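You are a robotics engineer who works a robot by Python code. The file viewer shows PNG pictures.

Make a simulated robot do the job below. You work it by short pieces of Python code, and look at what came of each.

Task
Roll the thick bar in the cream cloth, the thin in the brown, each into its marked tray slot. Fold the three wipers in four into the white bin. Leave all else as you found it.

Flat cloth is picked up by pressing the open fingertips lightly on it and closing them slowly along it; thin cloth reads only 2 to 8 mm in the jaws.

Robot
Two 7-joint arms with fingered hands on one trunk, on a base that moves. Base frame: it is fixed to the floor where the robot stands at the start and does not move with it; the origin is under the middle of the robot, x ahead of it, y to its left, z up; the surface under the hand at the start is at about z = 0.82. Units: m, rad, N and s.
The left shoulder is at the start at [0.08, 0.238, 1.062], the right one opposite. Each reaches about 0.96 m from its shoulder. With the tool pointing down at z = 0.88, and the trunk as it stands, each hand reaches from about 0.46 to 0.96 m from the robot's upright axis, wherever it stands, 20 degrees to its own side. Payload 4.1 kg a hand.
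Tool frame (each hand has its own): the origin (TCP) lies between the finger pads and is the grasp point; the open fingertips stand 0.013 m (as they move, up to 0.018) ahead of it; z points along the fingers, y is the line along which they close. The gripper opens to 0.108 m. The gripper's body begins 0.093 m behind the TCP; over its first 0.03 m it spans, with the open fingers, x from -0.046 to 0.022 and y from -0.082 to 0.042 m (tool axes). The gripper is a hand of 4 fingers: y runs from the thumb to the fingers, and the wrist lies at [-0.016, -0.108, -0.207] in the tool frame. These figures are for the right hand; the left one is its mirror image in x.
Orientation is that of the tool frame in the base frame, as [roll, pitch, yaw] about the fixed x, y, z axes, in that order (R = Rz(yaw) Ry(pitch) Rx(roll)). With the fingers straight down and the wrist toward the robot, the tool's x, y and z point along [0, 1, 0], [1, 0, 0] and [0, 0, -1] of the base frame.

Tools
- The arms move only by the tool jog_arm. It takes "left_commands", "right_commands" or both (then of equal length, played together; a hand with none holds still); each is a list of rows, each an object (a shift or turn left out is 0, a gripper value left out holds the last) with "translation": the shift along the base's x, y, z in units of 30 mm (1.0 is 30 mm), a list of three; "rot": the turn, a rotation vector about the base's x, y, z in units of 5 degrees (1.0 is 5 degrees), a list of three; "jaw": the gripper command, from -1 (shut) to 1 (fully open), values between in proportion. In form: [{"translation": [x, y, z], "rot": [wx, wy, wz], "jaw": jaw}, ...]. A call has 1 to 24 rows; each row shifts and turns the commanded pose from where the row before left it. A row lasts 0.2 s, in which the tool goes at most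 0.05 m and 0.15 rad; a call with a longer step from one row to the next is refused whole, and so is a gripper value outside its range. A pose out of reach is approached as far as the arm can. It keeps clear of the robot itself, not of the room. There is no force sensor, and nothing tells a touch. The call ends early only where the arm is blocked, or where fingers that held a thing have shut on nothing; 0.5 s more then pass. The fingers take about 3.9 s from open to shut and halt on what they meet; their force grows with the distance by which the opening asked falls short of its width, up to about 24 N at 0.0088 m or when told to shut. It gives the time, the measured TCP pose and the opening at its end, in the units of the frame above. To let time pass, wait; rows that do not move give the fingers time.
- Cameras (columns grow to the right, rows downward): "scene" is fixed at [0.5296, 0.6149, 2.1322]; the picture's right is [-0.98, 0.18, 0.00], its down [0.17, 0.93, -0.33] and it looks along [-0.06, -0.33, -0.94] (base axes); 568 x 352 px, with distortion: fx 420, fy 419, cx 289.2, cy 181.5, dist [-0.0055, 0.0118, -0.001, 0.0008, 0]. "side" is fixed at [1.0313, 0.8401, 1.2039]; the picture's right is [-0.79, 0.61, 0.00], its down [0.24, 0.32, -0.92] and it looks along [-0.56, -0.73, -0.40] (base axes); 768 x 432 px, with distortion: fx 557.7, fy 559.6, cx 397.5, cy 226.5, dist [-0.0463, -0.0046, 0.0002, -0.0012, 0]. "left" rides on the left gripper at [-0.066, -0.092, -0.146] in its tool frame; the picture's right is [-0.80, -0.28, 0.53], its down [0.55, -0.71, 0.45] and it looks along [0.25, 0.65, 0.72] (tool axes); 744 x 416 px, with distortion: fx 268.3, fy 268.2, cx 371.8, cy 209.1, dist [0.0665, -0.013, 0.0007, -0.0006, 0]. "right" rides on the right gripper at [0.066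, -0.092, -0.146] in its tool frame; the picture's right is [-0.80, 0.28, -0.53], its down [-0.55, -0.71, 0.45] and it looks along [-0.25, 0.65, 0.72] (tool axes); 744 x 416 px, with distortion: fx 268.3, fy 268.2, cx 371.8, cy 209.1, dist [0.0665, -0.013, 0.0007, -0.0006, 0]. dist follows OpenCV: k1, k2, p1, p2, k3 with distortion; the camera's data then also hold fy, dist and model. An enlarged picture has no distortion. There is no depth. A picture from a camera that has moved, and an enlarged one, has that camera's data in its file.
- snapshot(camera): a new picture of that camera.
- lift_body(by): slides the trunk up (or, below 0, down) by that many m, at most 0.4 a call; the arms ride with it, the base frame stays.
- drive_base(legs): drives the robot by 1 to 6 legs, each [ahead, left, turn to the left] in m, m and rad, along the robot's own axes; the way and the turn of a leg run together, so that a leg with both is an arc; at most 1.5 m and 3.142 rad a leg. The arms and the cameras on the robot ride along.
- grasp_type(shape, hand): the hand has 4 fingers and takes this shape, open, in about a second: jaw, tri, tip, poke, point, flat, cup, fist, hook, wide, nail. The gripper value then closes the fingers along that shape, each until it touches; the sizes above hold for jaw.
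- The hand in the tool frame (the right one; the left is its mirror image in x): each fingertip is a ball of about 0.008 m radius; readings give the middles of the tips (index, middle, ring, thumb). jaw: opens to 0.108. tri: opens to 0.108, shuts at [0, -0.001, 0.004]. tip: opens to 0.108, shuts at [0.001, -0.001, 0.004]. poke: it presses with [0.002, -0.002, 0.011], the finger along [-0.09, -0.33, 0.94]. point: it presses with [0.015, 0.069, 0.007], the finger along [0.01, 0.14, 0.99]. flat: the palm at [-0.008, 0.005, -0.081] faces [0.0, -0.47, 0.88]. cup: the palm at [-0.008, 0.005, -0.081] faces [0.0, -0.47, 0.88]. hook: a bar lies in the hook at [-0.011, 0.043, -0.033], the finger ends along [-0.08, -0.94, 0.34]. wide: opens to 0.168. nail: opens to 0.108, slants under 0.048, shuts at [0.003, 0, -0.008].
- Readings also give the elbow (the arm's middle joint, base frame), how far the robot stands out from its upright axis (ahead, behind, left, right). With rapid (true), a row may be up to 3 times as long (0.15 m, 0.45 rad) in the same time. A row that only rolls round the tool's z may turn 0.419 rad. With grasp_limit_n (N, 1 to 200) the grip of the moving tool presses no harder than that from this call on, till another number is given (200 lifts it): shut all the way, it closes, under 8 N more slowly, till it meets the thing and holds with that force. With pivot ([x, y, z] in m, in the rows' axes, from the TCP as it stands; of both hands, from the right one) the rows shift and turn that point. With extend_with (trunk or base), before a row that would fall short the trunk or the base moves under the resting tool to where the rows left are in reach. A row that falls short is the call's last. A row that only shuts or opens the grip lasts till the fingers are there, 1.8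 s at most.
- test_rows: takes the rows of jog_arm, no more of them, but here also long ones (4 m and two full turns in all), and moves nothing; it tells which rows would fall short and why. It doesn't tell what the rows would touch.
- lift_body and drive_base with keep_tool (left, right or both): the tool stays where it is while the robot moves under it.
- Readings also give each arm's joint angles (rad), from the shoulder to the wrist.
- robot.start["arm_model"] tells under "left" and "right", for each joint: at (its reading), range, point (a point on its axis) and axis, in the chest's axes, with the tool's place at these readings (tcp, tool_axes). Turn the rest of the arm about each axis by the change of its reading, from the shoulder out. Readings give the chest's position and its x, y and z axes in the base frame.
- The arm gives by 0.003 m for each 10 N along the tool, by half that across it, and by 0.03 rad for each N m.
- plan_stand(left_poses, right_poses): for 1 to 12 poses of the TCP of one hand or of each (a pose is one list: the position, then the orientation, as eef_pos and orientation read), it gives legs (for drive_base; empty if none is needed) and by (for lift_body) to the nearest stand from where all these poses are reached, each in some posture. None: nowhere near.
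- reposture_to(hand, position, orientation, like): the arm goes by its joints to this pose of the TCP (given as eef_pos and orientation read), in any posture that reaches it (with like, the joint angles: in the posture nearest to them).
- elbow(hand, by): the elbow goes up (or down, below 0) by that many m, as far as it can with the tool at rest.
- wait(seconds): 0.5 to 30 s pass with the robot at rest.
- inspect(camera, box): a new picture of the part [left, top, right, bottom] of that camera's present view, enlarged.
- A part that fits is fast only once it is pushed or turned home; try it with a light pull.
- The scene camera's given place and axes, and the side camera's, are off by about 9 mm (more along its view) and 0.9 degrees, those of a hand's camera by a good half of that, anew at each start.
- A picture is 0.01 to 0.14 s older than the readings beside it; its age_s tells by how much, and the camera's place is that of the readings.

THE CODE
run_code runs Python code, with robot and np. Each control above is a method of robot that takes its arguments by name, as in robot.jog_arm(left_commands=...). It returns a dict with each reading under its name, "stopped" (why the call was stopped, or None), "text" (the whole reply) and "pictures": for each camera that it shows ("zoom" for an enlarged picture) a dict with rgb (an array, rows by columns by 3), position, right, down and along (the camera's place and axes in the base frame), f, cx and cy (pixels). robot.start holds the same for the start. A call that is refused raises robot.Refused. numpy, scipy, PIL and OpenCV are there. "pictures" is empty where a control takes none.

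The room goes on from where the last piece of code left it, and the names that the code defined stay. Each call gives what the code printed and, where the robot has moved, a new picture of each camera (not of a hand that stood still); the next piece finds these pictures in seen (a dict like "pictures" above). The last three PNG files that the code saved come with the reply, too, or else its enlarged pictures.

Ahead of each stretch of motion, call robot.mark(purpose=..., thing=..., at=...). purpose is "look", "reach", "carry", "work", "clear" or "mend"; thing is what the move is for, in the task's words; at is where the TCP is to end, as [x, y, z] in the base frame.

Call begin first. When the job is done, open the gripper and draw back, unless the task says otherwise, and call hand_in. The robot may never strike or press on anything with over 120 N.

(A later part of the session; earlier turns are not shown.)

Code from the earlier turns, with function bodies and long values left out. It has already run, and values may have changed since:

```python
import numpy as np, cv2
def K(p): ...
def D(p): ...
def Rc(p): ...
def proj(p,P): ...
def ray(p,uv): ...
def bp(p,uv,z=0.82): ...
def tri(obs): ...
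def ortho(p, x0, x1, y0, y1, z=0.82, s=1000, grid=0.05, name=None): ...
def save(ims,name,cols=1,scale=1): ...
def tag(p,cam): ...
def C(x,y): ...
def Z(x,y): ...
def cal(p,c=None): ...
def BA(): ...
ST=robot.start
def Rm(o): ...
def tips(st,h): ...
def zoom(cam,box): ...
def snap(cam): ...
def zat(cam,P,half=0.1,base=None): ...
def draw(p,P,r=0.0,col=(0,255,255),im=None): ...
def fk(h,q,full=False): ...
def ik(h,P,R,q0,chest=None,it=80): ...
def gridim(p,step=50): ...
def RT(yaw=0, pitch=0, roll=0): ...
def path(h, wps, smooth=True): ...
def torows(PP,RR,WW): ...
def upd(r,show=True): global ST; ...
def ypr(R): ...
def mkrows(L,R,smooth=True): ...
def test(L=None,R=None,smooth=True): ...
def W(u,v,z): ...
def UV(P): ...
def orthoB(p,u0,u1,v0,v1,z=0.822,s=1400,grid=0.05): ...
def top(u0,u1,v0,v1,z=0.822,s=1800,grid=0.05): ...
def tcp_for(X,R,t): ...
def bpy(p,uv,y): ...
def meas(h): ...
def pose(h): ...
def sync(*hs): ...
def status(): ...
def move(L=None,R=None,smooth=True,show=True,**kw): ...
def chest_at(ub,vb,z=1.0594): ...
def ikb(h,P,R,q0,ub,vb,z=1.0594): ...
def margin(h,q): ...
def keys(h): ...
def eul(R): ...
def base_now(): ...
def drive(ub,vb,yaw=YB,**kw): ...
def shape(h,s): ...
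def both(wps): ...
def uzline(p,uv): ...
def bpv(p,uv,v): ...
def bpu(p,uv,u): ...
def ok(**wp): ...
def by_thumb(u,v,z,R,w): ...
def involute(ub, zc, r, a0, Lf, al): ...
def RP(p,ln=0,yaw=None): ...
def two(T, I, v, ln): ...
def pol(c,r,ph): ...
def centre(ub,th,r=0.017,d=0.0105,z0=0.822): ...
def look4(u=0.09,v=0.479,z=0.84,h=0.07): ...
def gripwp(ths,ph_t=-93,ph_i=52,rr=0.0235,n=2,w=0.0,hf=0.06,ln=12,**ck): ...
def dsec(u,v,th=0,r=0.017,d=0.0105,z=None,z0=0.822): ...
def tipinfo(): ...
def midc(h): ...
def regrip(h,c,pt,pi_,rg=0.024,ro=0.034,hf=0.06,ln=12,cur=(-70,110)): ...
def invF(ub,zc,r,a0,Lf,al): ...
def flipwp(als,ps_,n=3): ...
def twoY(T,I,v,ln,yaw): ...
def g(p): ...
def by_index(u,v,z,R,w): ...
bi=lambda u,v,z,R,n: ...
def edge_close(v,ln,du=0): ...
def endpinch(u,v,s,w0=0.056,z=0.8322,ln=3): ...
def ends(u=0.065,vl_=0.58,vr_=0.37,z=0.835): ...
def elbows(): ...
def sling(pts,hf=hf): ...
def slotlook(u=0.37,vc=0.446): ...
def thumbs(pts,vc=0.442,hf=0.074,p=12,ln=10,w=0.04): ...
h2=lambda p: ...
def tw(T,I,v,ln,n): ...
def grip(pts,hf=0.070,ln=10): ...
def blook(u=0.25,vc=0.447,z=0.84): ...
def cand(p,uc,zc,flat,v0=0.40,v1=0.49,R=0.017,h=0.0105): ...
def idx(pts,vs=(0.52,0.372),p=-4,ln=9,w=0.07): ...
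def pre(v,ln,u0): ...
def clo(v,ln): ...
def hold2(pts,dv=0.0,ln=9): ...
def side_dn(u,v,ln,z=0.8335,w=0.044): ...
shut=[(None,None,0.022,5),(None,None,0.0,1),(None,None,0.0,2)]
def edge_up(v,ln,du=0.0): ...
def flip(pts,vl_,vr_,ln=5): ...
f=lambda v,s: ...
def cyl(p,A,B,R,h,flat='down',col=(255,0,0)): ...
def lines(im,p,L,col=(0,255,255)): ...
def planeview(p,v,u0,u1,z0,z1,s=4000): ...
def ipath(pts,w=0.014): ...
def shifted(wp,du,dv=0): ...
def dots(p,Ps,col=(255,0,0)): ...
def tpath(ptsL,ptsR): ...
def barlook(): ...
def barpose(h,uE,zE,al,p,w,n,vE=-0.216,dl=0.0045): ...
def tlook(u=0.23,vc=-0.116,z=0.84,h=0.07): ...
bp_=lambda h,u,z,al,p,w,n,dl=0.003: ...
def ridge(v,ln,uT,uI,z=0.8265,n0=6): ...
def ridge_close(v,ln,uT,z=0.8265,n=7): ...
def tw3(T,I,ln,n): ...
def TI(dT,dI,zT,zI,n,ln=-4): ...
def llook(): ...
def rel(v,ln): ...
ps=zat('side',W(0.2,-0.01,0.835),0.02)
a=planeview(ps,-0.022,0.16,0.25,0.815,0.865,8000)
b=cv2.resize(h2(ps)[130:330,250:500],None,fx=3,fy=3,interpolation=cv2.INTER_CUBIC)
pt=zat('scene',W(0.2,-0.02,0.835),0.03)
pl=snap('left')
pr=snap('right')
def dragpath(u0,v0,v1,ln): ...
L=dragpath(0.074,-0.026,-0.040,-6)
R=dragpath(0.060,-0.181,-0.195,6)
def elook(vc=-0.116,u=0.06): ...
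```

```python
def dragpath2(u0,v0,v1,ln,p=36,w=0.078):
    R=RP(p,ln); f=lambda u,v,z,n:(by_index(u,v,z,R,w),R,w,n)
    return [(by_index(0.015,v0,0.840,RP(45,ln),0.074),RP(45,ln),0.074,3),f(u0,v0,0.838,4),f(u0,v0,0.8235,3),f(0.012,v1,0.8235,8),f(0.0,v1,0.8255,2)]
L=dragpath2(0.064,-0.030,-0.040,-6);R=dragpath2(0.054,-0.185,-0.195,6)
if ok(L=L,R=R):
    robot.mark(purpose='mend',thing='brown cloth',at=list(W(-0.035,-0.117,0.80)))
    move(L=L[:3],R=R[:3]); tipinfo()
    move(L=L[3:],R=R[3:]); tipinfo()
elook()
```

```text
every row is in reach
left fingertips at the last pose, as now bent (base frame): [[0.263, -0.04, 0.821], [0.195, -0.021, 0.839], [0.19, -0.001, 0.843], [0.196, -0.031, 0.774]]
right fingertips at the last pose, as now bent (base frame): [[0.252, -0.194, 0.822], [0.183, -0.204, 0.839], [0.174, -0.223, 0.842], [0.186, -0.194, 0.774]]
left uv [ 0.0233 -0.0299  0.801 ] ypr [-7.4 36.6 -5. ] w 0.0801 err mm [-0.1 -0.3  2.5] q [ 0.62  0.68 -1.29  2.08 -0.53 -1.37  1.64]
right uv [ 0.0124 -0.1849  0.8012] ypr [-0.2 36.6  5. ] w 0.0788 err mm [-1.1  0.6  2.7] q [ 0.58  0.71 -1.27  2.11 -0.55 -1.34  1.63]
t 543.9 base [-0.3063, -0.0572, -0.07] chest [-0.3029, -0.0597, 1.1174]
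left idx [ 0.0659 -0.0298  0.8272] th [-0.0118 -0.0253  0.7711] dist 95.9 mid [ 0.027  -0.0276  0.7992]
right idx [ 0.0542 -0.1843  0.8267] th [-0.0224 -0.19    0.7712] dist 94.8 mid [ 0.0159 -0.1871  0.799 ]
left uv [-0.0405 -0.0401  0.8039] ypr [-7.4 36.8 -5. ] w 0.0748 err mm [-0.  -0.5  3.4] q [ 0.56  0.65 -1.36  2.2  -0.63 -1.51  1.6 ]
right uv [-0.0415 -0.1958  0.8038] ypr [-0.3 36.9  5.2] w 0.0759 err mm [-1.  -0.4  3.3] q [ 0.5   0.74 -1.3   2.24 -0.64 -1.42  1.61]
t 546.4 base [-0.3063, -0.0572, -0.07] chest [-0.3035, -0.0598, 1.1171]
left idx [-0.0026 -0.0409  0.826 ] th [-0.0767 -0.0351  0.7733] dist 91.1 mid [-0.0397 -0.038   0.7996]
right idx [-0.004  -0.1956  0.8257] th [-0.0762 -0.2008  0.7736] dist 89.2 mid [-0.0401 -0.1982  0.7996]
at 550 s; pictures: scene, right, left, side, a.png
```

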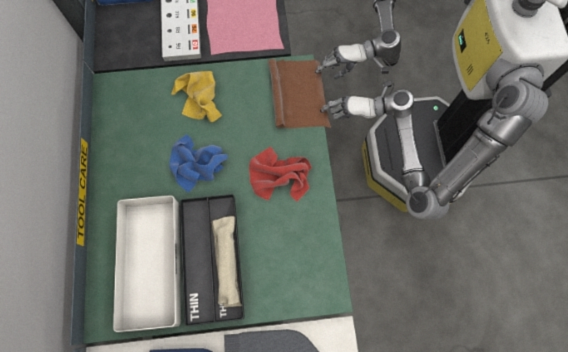

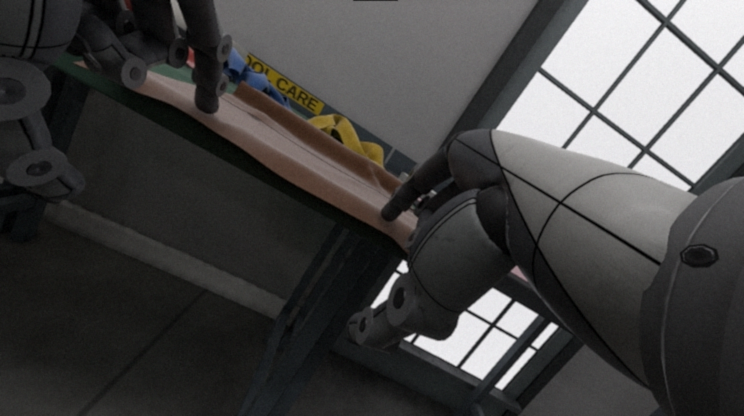

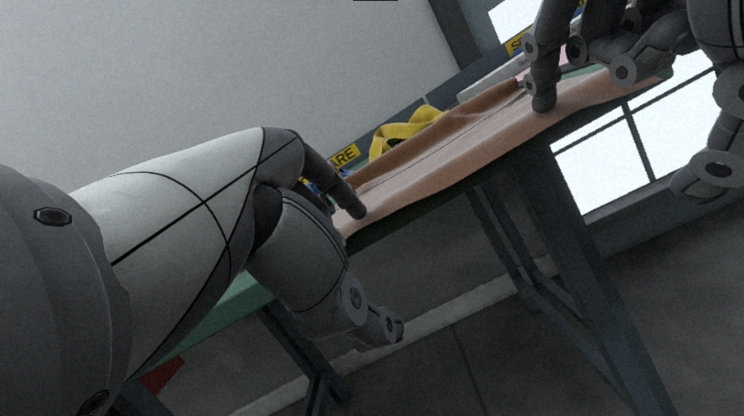

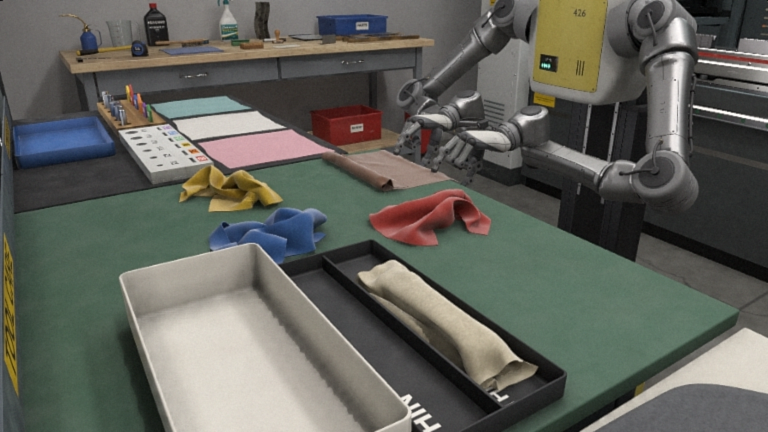

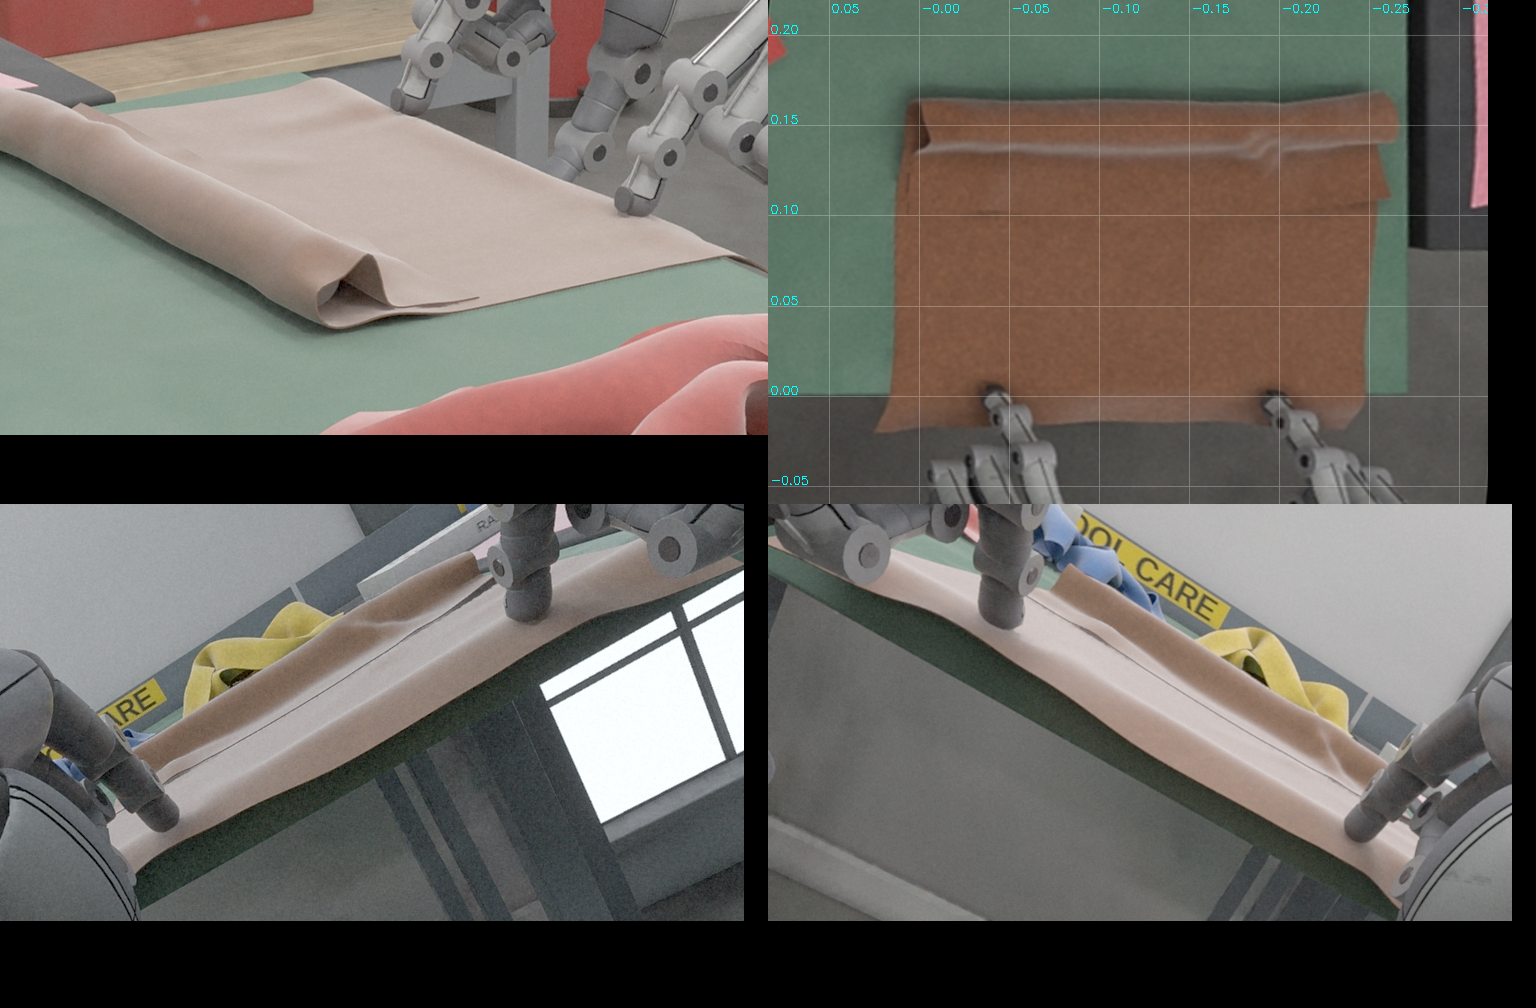

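```python
vl,vr=-0.040,-0.195
def ec(v,ln): return [tw((-0.052,0.765),(-0.002,0.8275),v,ln,4)]+edge_close(v,ln)
L=ec(vl,-5);R=ec(vr,5)
if ok(L=L,R=R):
    robot.mark(purpose='reach',thing='brown cloth',at=list(W(-0.01,-0.117,0.829)))
    move(L=L,R=R); tipinfo()
elook()
```

```text
every row is in reach
left fingertips at the last pose, as now bent (base frame): [[0.287, -0.042, 0.866], [0.215, -0.023, 0.855], [0.209, -0.004, 0.856], [0.233, -0.033, 0.789]]
right fingertips at the last pose, as now bent (base frame): [[0.277, -0.196, 0.865], [0.203, -0.205, 0.854], [0.193, -0.223, 0.855], [0.223, -0.197, 0.789]]
left uv [-0.0096 -0.0405  0.8295] ypr [-8.  55.4 -2.9] w 0.0 err mm [ 0.3 -0.6  0.5] q [ 0.57  0.64 -1.39  2.02 -0.98 -1.44  1.74]
right uv [-0.01   -0.1951  0.8291] ypr [ 0.4 55.   3. ] w 0.0 err mm [ 0.  -0.1  0.1] q [ 0.5   0.72 -1.31  2.06 -0.99 -1.34  1.75]
t 554.9 base [-0.3062, -0.0572, -0.07] chest [-0.3022, -0.0599, 1.1173]
left idx [-0.0012 -0.0419  0.8317] th [-0.012  -0.0408  0.8207] dist 15.5 mid [-0.0066 -0.0414  0.8262]
right idx [-0.0031 -0.192   0.8306] th [-0.0117 -0.1933  0.8197] dist 13.9 mid [-0.0074 -0.1926  0.8252]
at 559 s; pictures: scene, right, left, side, a.png
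```

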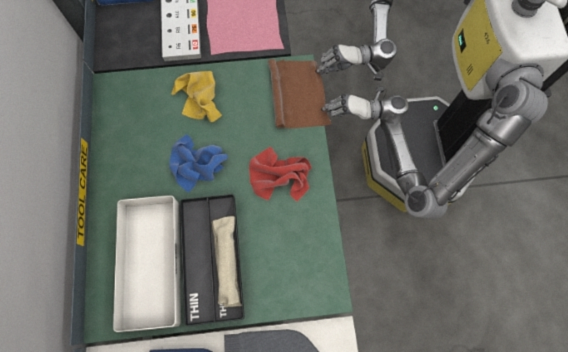

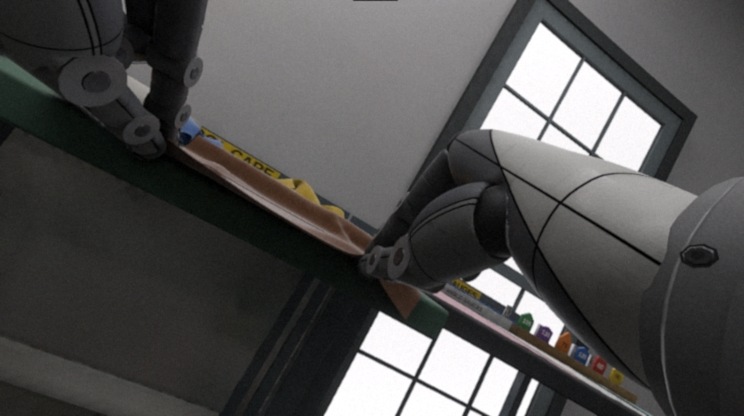

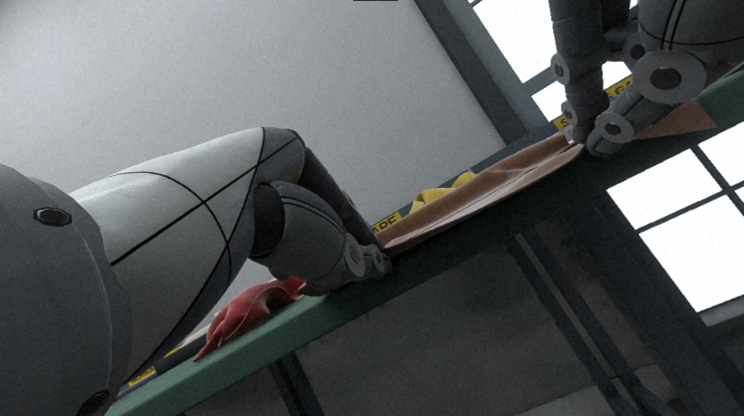

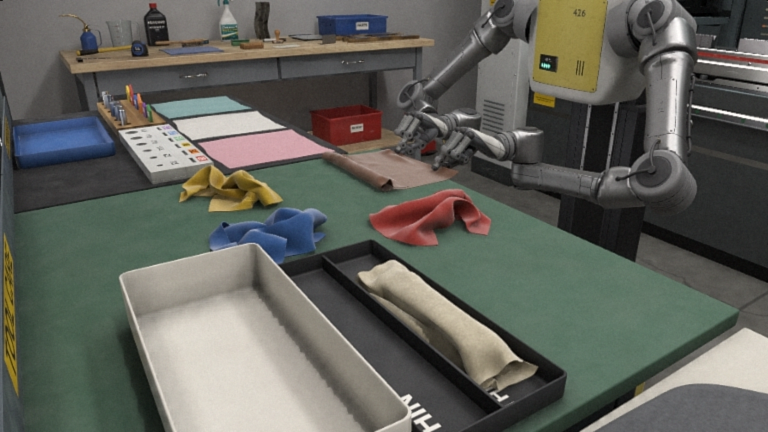

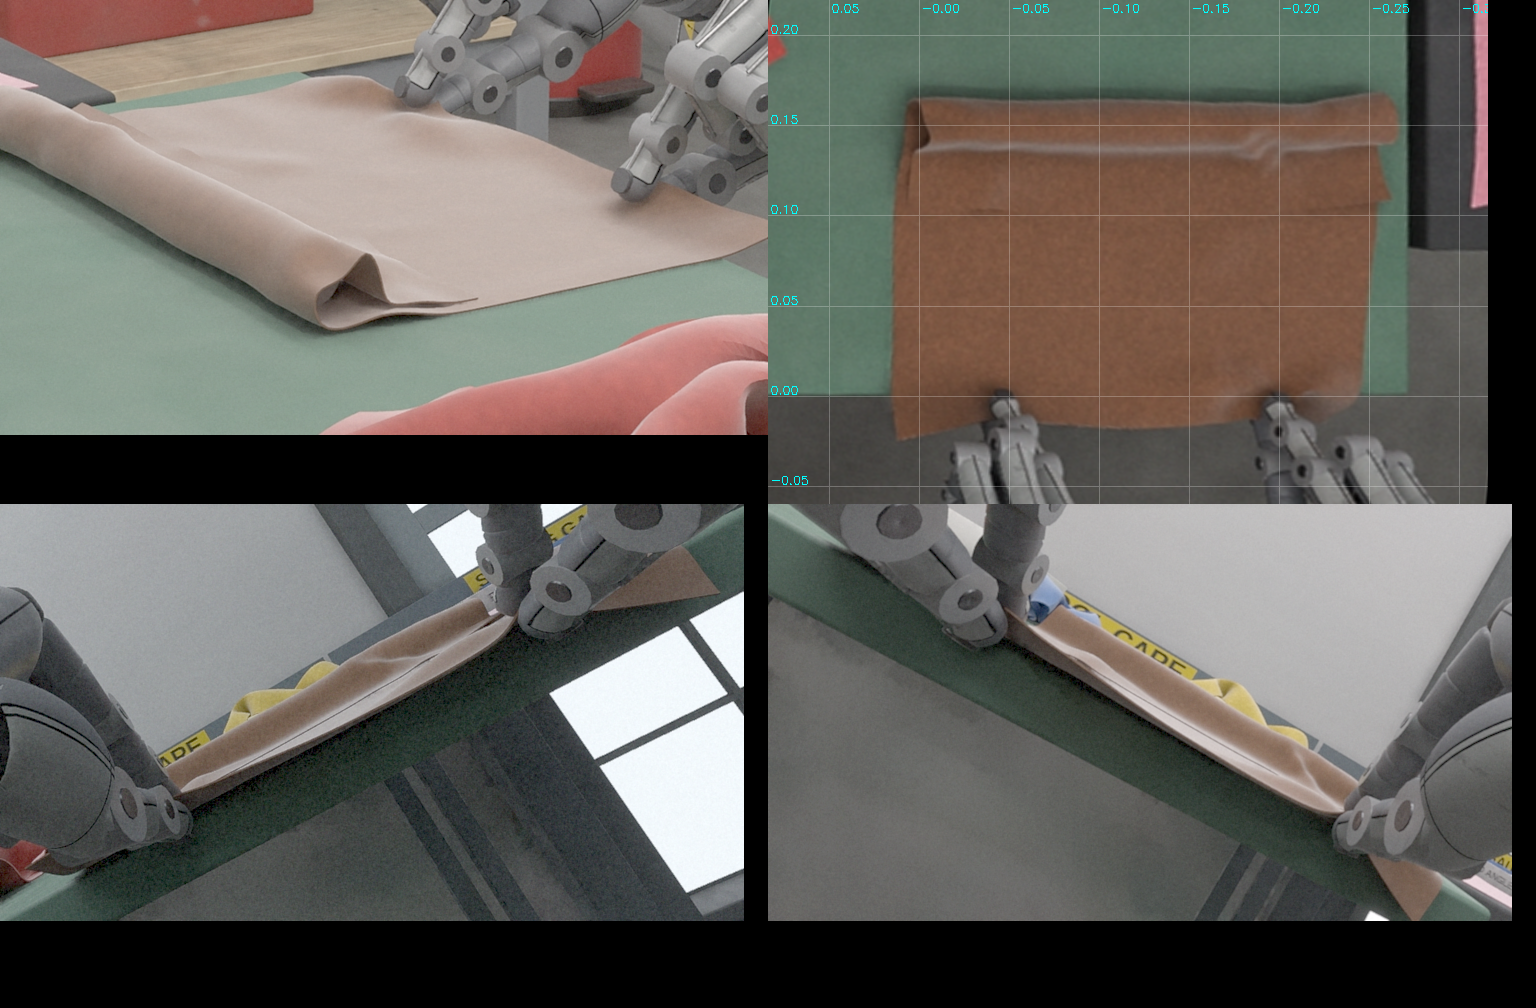

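```python
wp=flip([(-0.008,0.845,54,2),(0.022,0.888,45,3),(0.075,0.933,31,3),(0.135,0.948,16,3),(0.205,0.918,2,4),(0.232,0.868,-9,3),(0.240,0.850,-12,2)],vl,vr,6)
if ok(**wp):
    robot.mark(purpose='work',thing='brown cloth',at=list(W(0.24,-0.117,0.85)))
    move(**wp); tipinfo()
def rlook(u=0.17,vc=-0.116):
    save([g(zat('side',W(u+0.01,vc+0.09,0.835),0.035)),top(u-0.1,u+0.15,vc-0.2,vc+0.2),g(zat('left',W(u,vc-0.02,0.835),0.08)),g(zat('right',W(u,vc+0.02,0.835),0.08))],'a.png',2)
rlook()
```

```text
every row is in reach
left fingertips at the last pose, as now bent (base frame): [[0.51, -0.059, 0.845], [0.518, -0.041, 0.911], [0.518, -0.023, 0.918], [0.499, -0.057, 0.848]]
right fingertips at the last pose, as now bent (base frame): [[0.501, -0.21, 0.844], [0.505, -0.227, 0.911], [0.504, -0.246, 0.917], [0.49, -0.209, 0.847]]
left uv [ 0.2404 -0.0409  0.8498] ypr [ -2.8 -11.8  -5.8] w 0.0 err mm [ 0.3 -1.  -0.2] q [ 1.22  0.42 -0.93  1.15  0.9  -1.34  0.92]
right uv [ 0.2398 -0.1952  0.8501] ypr [ -5.1 -12.1   6.1] w 0.0 err mm [-0.2 -0.2  0.1] q [ 1.22  0.49 -0.97  1.19  0.97 -1.31  0.9 ]
t 563.0 base [-0.3062, -0.0572, -0.07] chest [-0.2991, -0.0601, 1.1164]
left idx [ 0.2434 -0.0433  0.8441] th [ 0.2341 -0.0414  0.8473] dist 10.0 mid [ 0.2388 -0.0424  0.8457]
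right idx [ 0.2461 -0.1933  0.8443] th [ 0.2334 -0.1937  0.8474] dist 13.1 mid [ 0.2398 -0.1935  0.8458]
at 563 s; pictures: scene, right, left, side, a.png
```

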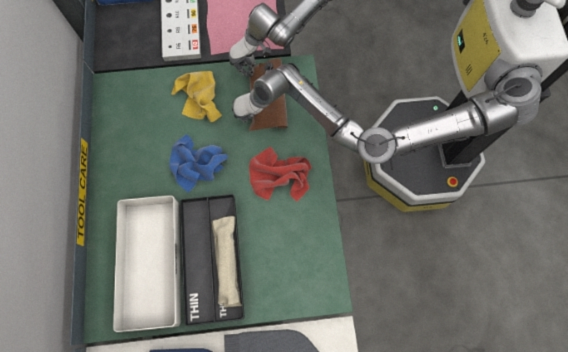

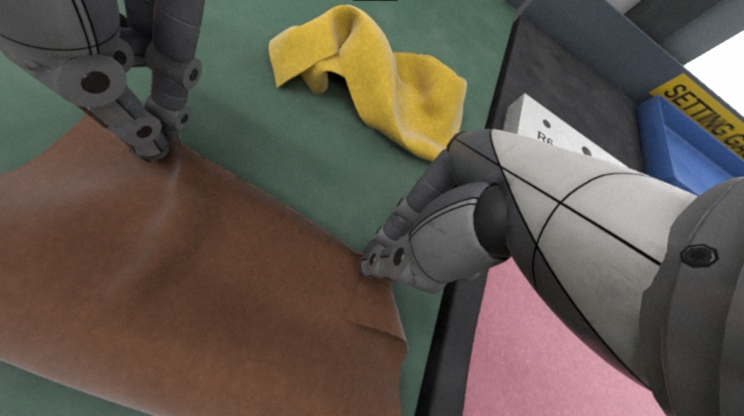

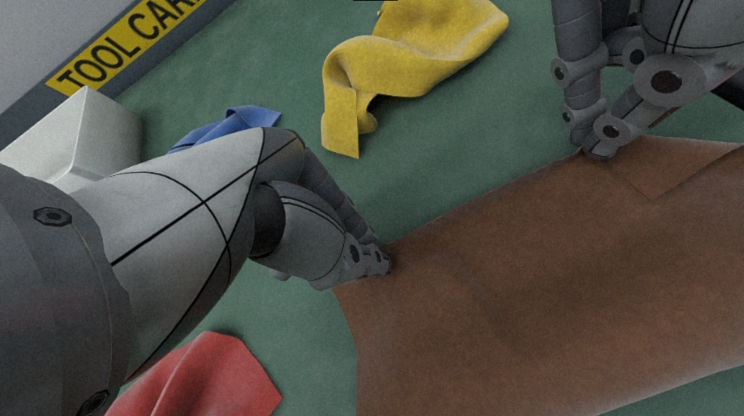

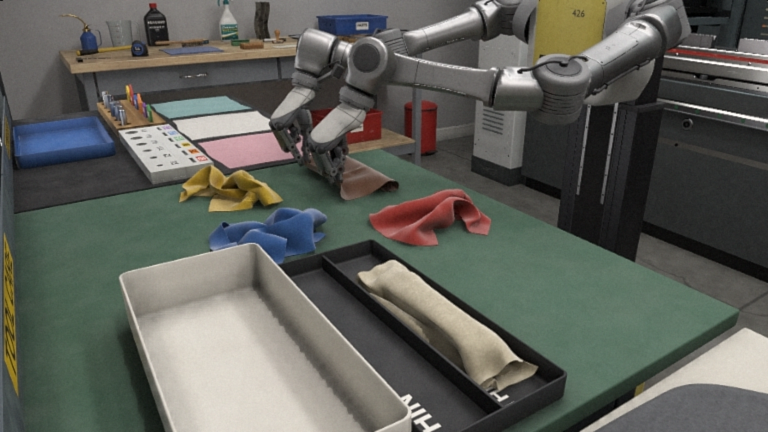

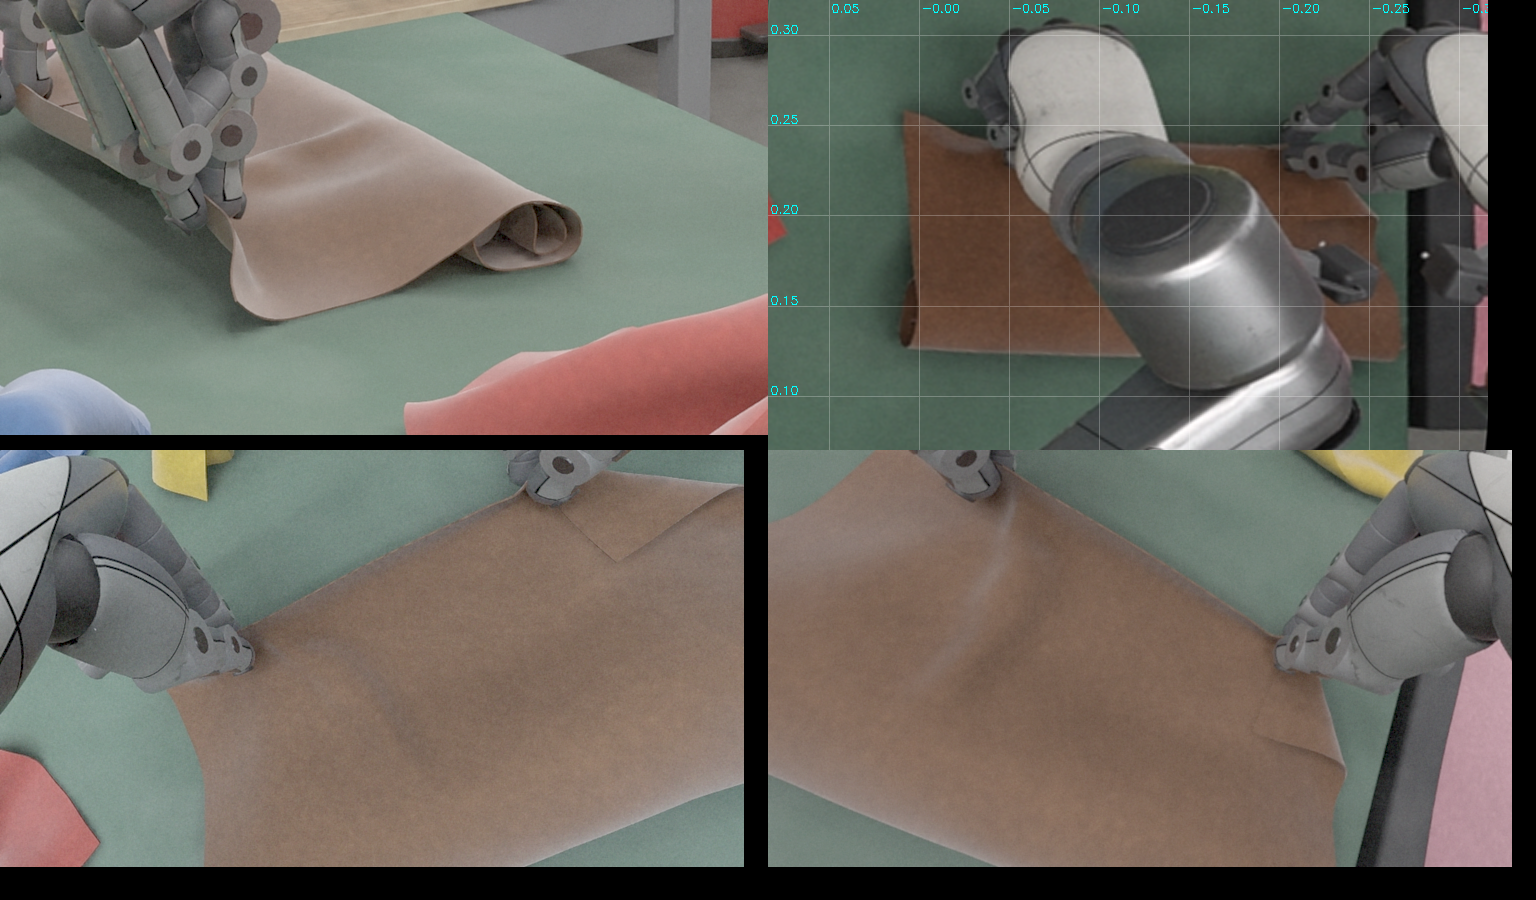

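```python
wp=flip([(0.256,0.840,-12,4)],vl+0.002,vr-0.002,6)
if ok(**wp):
    move(**wp); tipinfo()
rlook()
```

```text
every row is in reach
left fingertips at the last pose, as now bent (base frame): [[0.526, -0.058, 0.835], [0.534, -0.041, 0.901], [0.534, -0.022, 0.908], [0.516, -0.056, 0.838]]
right fingertips at the last pose, as now bent (base frame): [[0.518, -0.213, 0.834], [0.521, -0.23, 0.901], [0.52, -0.249, 0.907], [0.506, -0.212, 0.837]]
left uv [ 0.2565 -0.0391  0.8396] ypr [ -2.8 -11.7  -5.8] w 0.0 err mm [ 0.4 -1.1 -0.4] q [ 1.24  0.38 -0.94  1.04  0.91 -1.29  0.87]
right uv [ 0.2561 -0.1967  0.8404] ypr [ -5.1 -12.1   6.1] w 0.0 err mm [0.1 0.3 0.4] q [ 1.24  0.45 -0.98  1.07  0.98 -1.26  0.85]
t 564.9 base [-0.3062, -0.0572, -0.07] chest [-0.2993, -0.0601, 1.1164]
left idx [ 0.2595 -0.0414  0.8339] th [ 0.2503 -0.0395  0.8371] dist 9.9 mid [ 0.2549 -0.0404  0.8355]
right idx [ 0.2625 -0.1948  0.8346] th [ 0.2497 -0.1952  0.8377] dist 13.2 mid [ 0.2561 -0.195   0.8362]
at 565 s; pictures: scene, right, left, side, a.png
```

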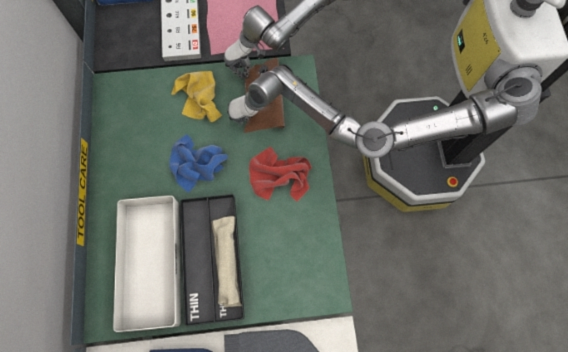

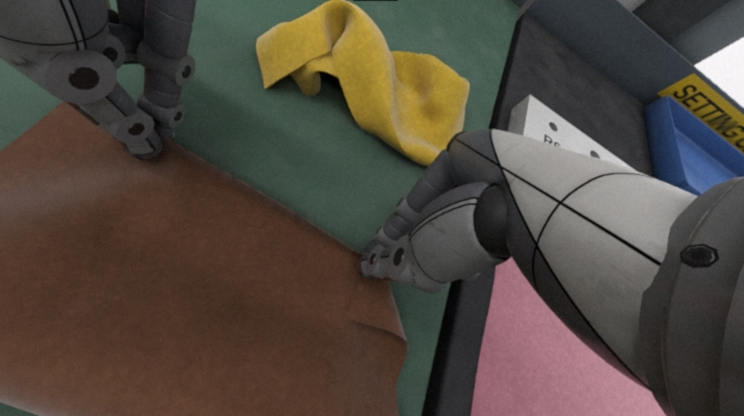

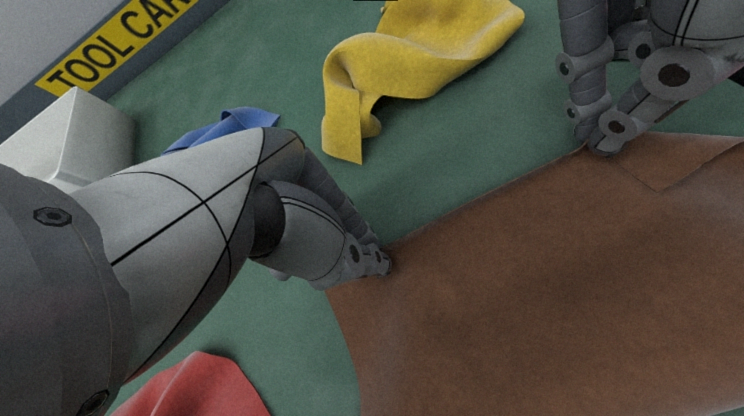

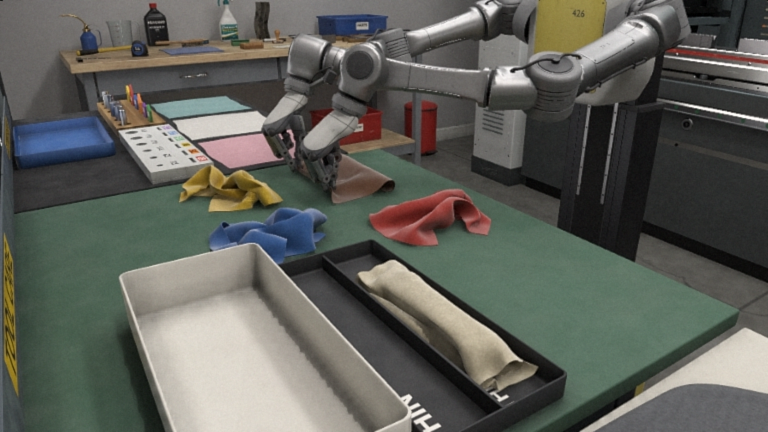

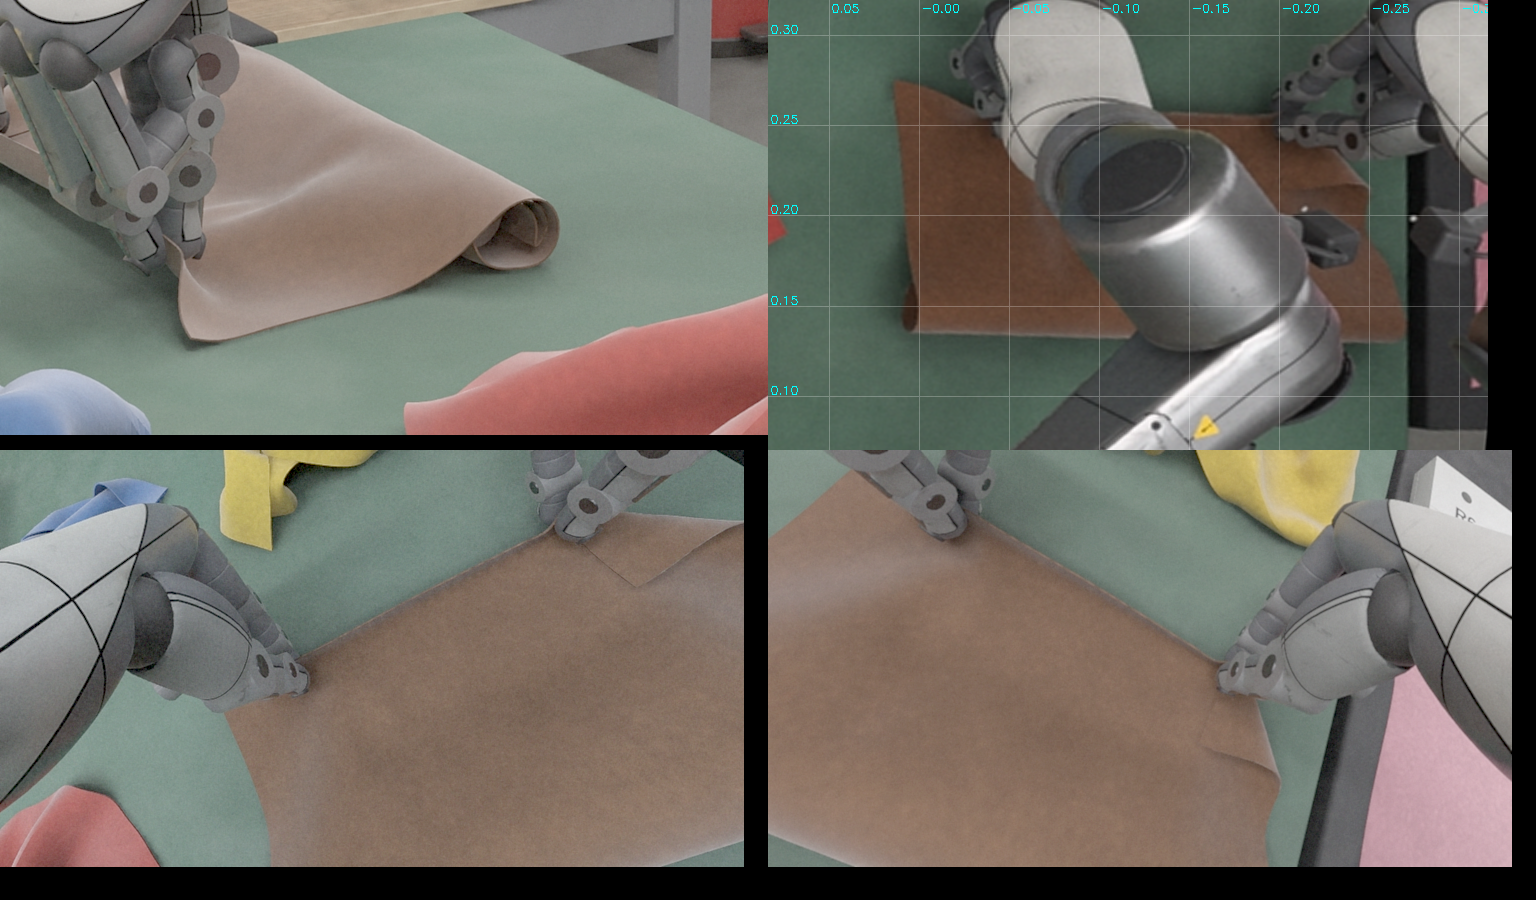

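```python
def rel2(v,v2,ln,ln2,uc):
    R=RP(-9,ln)
    return [(by_thumb(0.2525,v,0.840,R,0.018),R,0.018,4),(W(0.258,v,0.868),RP(-5,ln),0.034,3),(W(uc+0.004,v2,0.870),RP(0,ln2),0.044,5)]
uc=0.1495
L=rel2(vl+0.002,-0.046,-6,-10,uc);R=rel2(vr-0.002,-0.186,6,10,uc-0.002)
if ok(L=L,R=R):
    robot.mark(purpose='reach',thing='thin bar roll',at=list(W(uc,-0.116,0.8315)))
    move(L=L,R=R); tipinfo()
rlook(0.16)
```

```text
every row is in reach
left fingertips at the last pose, as now bent (base frame): [[0.424, -0.06, 0.866], [0.418, -0.037, 0.931], [0.417, -0.017, 0.935], [0.414, -0.058, 0.867]]
right fingertips at the last pose, as now bent (base frame): [[0.416, -0.195, 0.865], [0.404, -0.216, 0.93], [0.402, -0.235, 0.935], [0.403, -0.194, 0.866]]
left uv [ 0.1538 -0.0464  0.8706] ypr [ -3.6   0.  -10.1] w 0.0425 err mm [ 0.3 -0.4  0.6] q [ 1.01  0.59 -0.92  1.76  0.64 -1.41  1.25]
right uv [ 0.1511 -0.1866  0.8699] ypr [-3.7  0.2 10. ] w 0.0407 err mm [-0.4 -0.6 -0.1] q [ 1.01  0.67 -0.94  1.8   0.68 -1.36  1.24]
t 568.4 base [-0.3062, -0.0572, -0.07] chest [-0.3003, -0.0601, 1.1172]
left idx [ 0.1828 -0.0478  0.8664] th [ 0.1242 -0.0452  0.8673] dist 58.7 mid [ 0.1535 -0.0465  0.8668]
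right idx [ 0.18   -0.1861  0.865 ] th [ 0.1217 -0.1881  0.866 ] dist 58.3 mid [ 0.1508 -0.1871  0.8655]
at 568 s; pictures: scene, right, left, side, a.png
```

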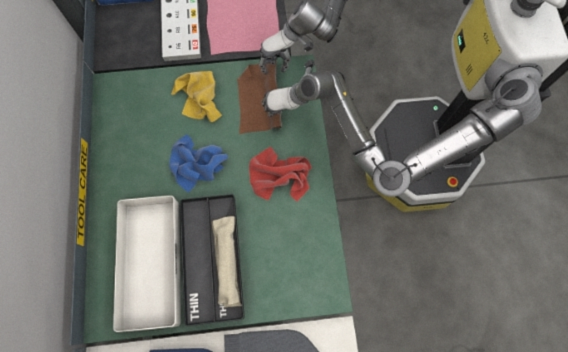

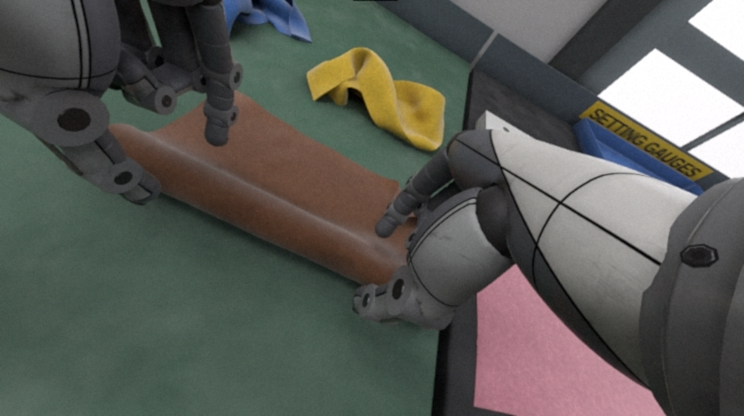

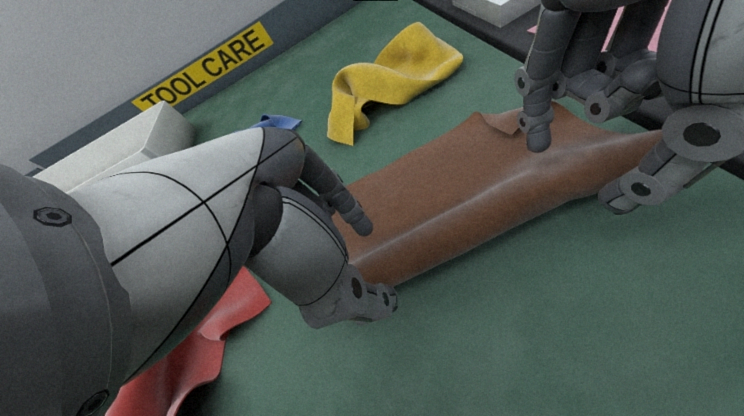

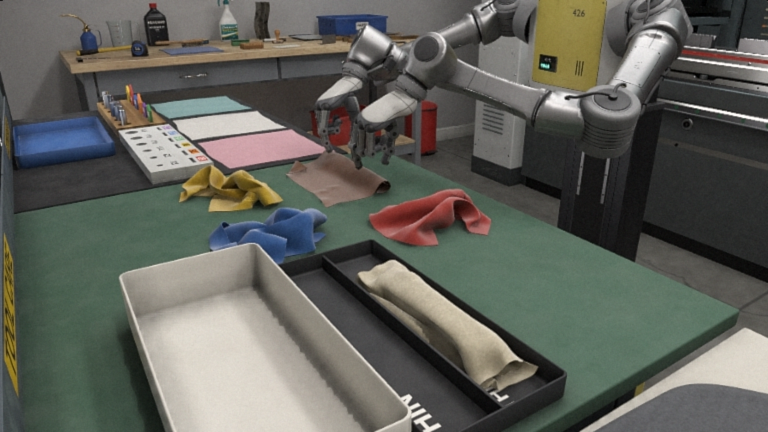

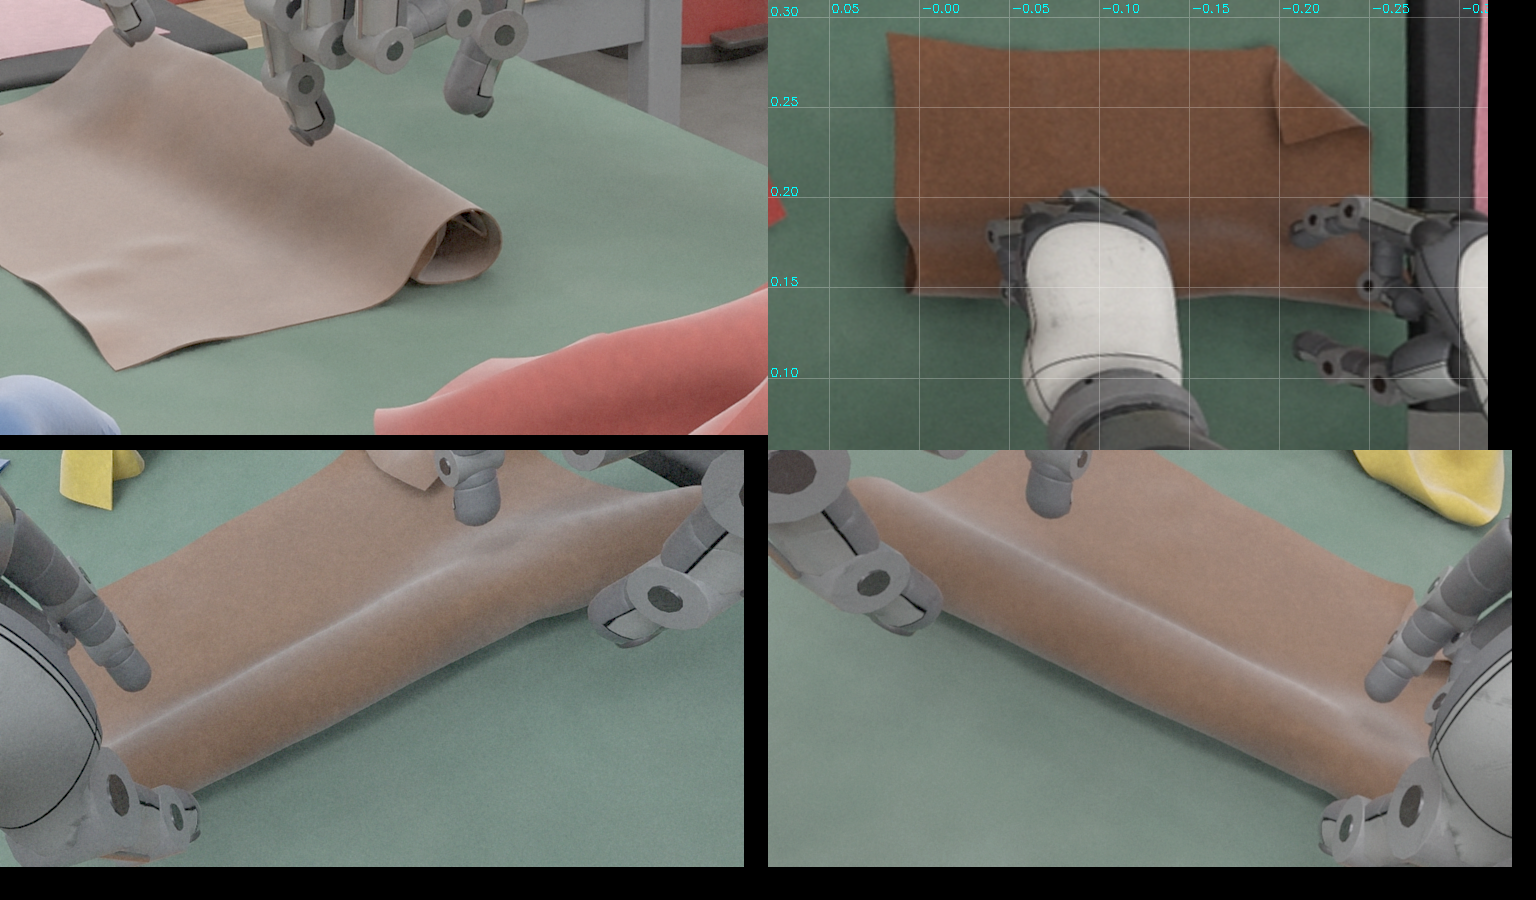

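```python
ps=zat('side',W(0.165,-0.01,0.835),0.02)
a=planeview(ps,0.003,0.13,0.22,0.815,0.865,8000)
b=cv2.resize(h2(ps)[130:330,280:530],None,fx=3,fy=3,interpolation=cv2.INTER_CUBIC)
A=(0.164,-0.216,0.8355);B=(0.164,-0.016,0.8355)
save([a,b,cyl(zat('left',W(0.165,-0.13,0.835),0.06),A,B,0.0165,0.03),cyl(zat('right',W(0.165,-0.1,0.835),0.06),A,B,0.0165,0.03)],'a.png',2)
```

```text
at 568 s; pictures: a.png
```

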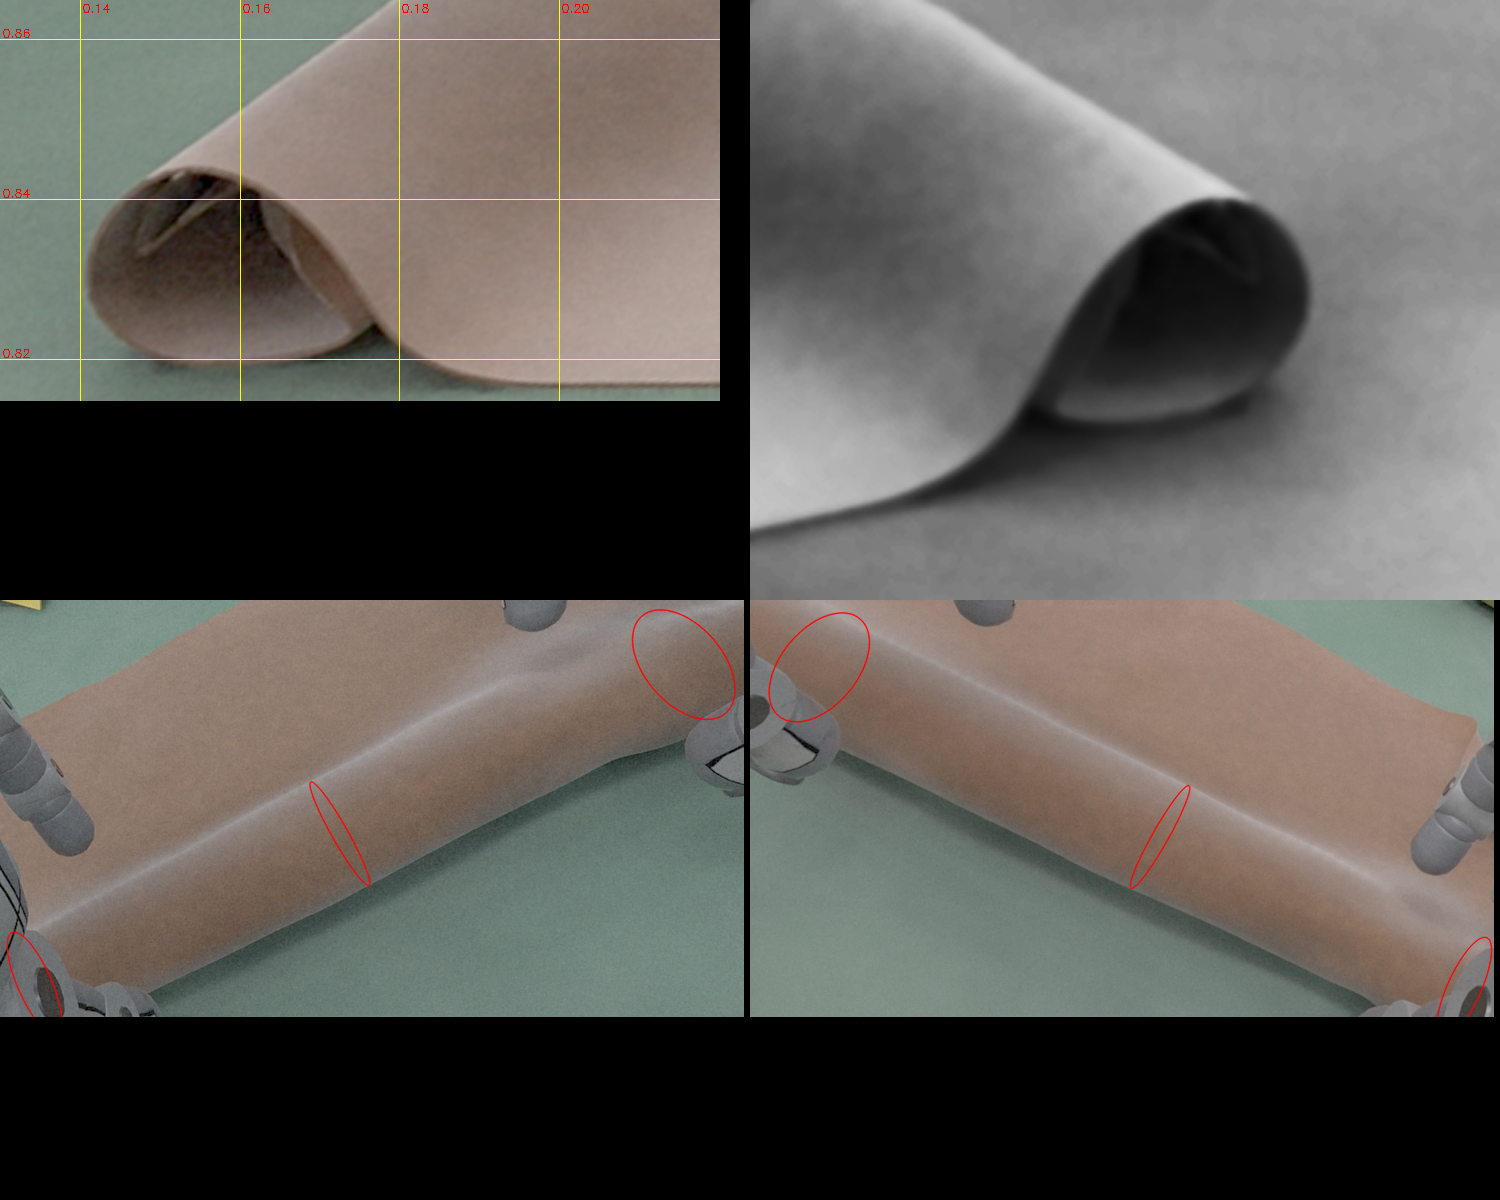

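```python
uc=0.1615
L=[(W(uc,-0.046,0.856),RP(0,-10),0.044,2),(W(uc,-0.046,0.8318),RP(0,-10),0.044,4)]+shut
R=[(W(uc,-0.186,0.856),RP(0,10),0.044,2),(W(uc,-0.186,0.8318),RP(0,10),0.044,4)]+shut
if ok(L=L,R=R):
    move(L=L,R=R); tipinfo()
    if min(ST['left_gripper_width'],ST['right_gripper_width'])>0.015:
        robot.mark(purpose='work',thing='thin bar roll',at=list(W(uc,-0.116,0.85)))
        move(**grip([(uc,-0.116,0.850,0,5)])); tipinfo()
rlook(0.16)
```

```text
every row is in reach
left fingertips at the last pose, as now bent (base frame): [[0.457, -0.06, 0.828], [0.425, -0.039, 0.881], [0.423, -0.02, 0.886], [0.398, -0.054, 0.829]]
right fingertips at the last pose, as now bent (base frame): [[0.448, -0.198, 0.827], [0.413, -0.214, 0.879], [0.408, -0.233, 0.886], [0.389, -0.196, 0.828]]
left uv [ 0.1618 -0.0462  0.8327] ypr [ -3.6   0.1 -10.1] w 0.0222 err mm [ 0.3 -0.2  0.9] q [ 0.97  0.56 -0.95  1.69  0.59 -1.34  1.24]
right uv [ 0.1614 -0.1855  0.8326] ypr [-3.4  0.4 10.1] w 0.0224 err mm [-0.1  0.5  0.8] q [ 0.97  0.64 -0.96  1.72  0.63 -1.28  1.22]
t 572.1 base [-0.3062, -0.0572, -0.07] chest [-0.3007, -0.0598, 1.1173]
left idx [ 0.1796 -0.0464  0.829 ] th [ 0.1439 -0.0457  0.8297] dist 35.7 mid [ 0.1618 -0.046   0.8294]
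right idx [ 0.1804 -0.1855  0.8291] th [ 0.145  -0.1852  0.83  ] dist 35.4 mid [ 0.1627 -0.1854  0.8296]
left uv [ 0.1617 -0.0464  0.8497] ypr [ -3.8  -0.1 -10.1] w 0.0189 err mm [ 0.1 -0.4 -0.3] q [ 1.    0.57 -0.93  1.71  0.61 -1.37  1.23]
right uv [ 0.1616 -0.1862  0.8492] ypr [-3.6  0.1 10. ] w 0.0207 err mm [ 0.1 -0.2 -0.8] q [ 1.    0.66 -0.96  1.74  0.66 -1.31  1.23]
t 573.9 base [-0.3062, -0.0572, -0.07] chest [-0.2992, -0.0601, 1.1162]
left idx [ 0.1802 -0.0465  0.8458] th [ 0.144  -0.0469  0.8467] dist 36.2 mid [ 0.1621 -0.0467  0.8462]
right idx [ 0.1813 -0.1847  0.8456] th [ 0.1452 -0.1858  0.8467] dist 36.1 mid [ 0.1632 -0.1852  0.8462]
at 574 s; pictures: scene, right, left, side, a.png
```

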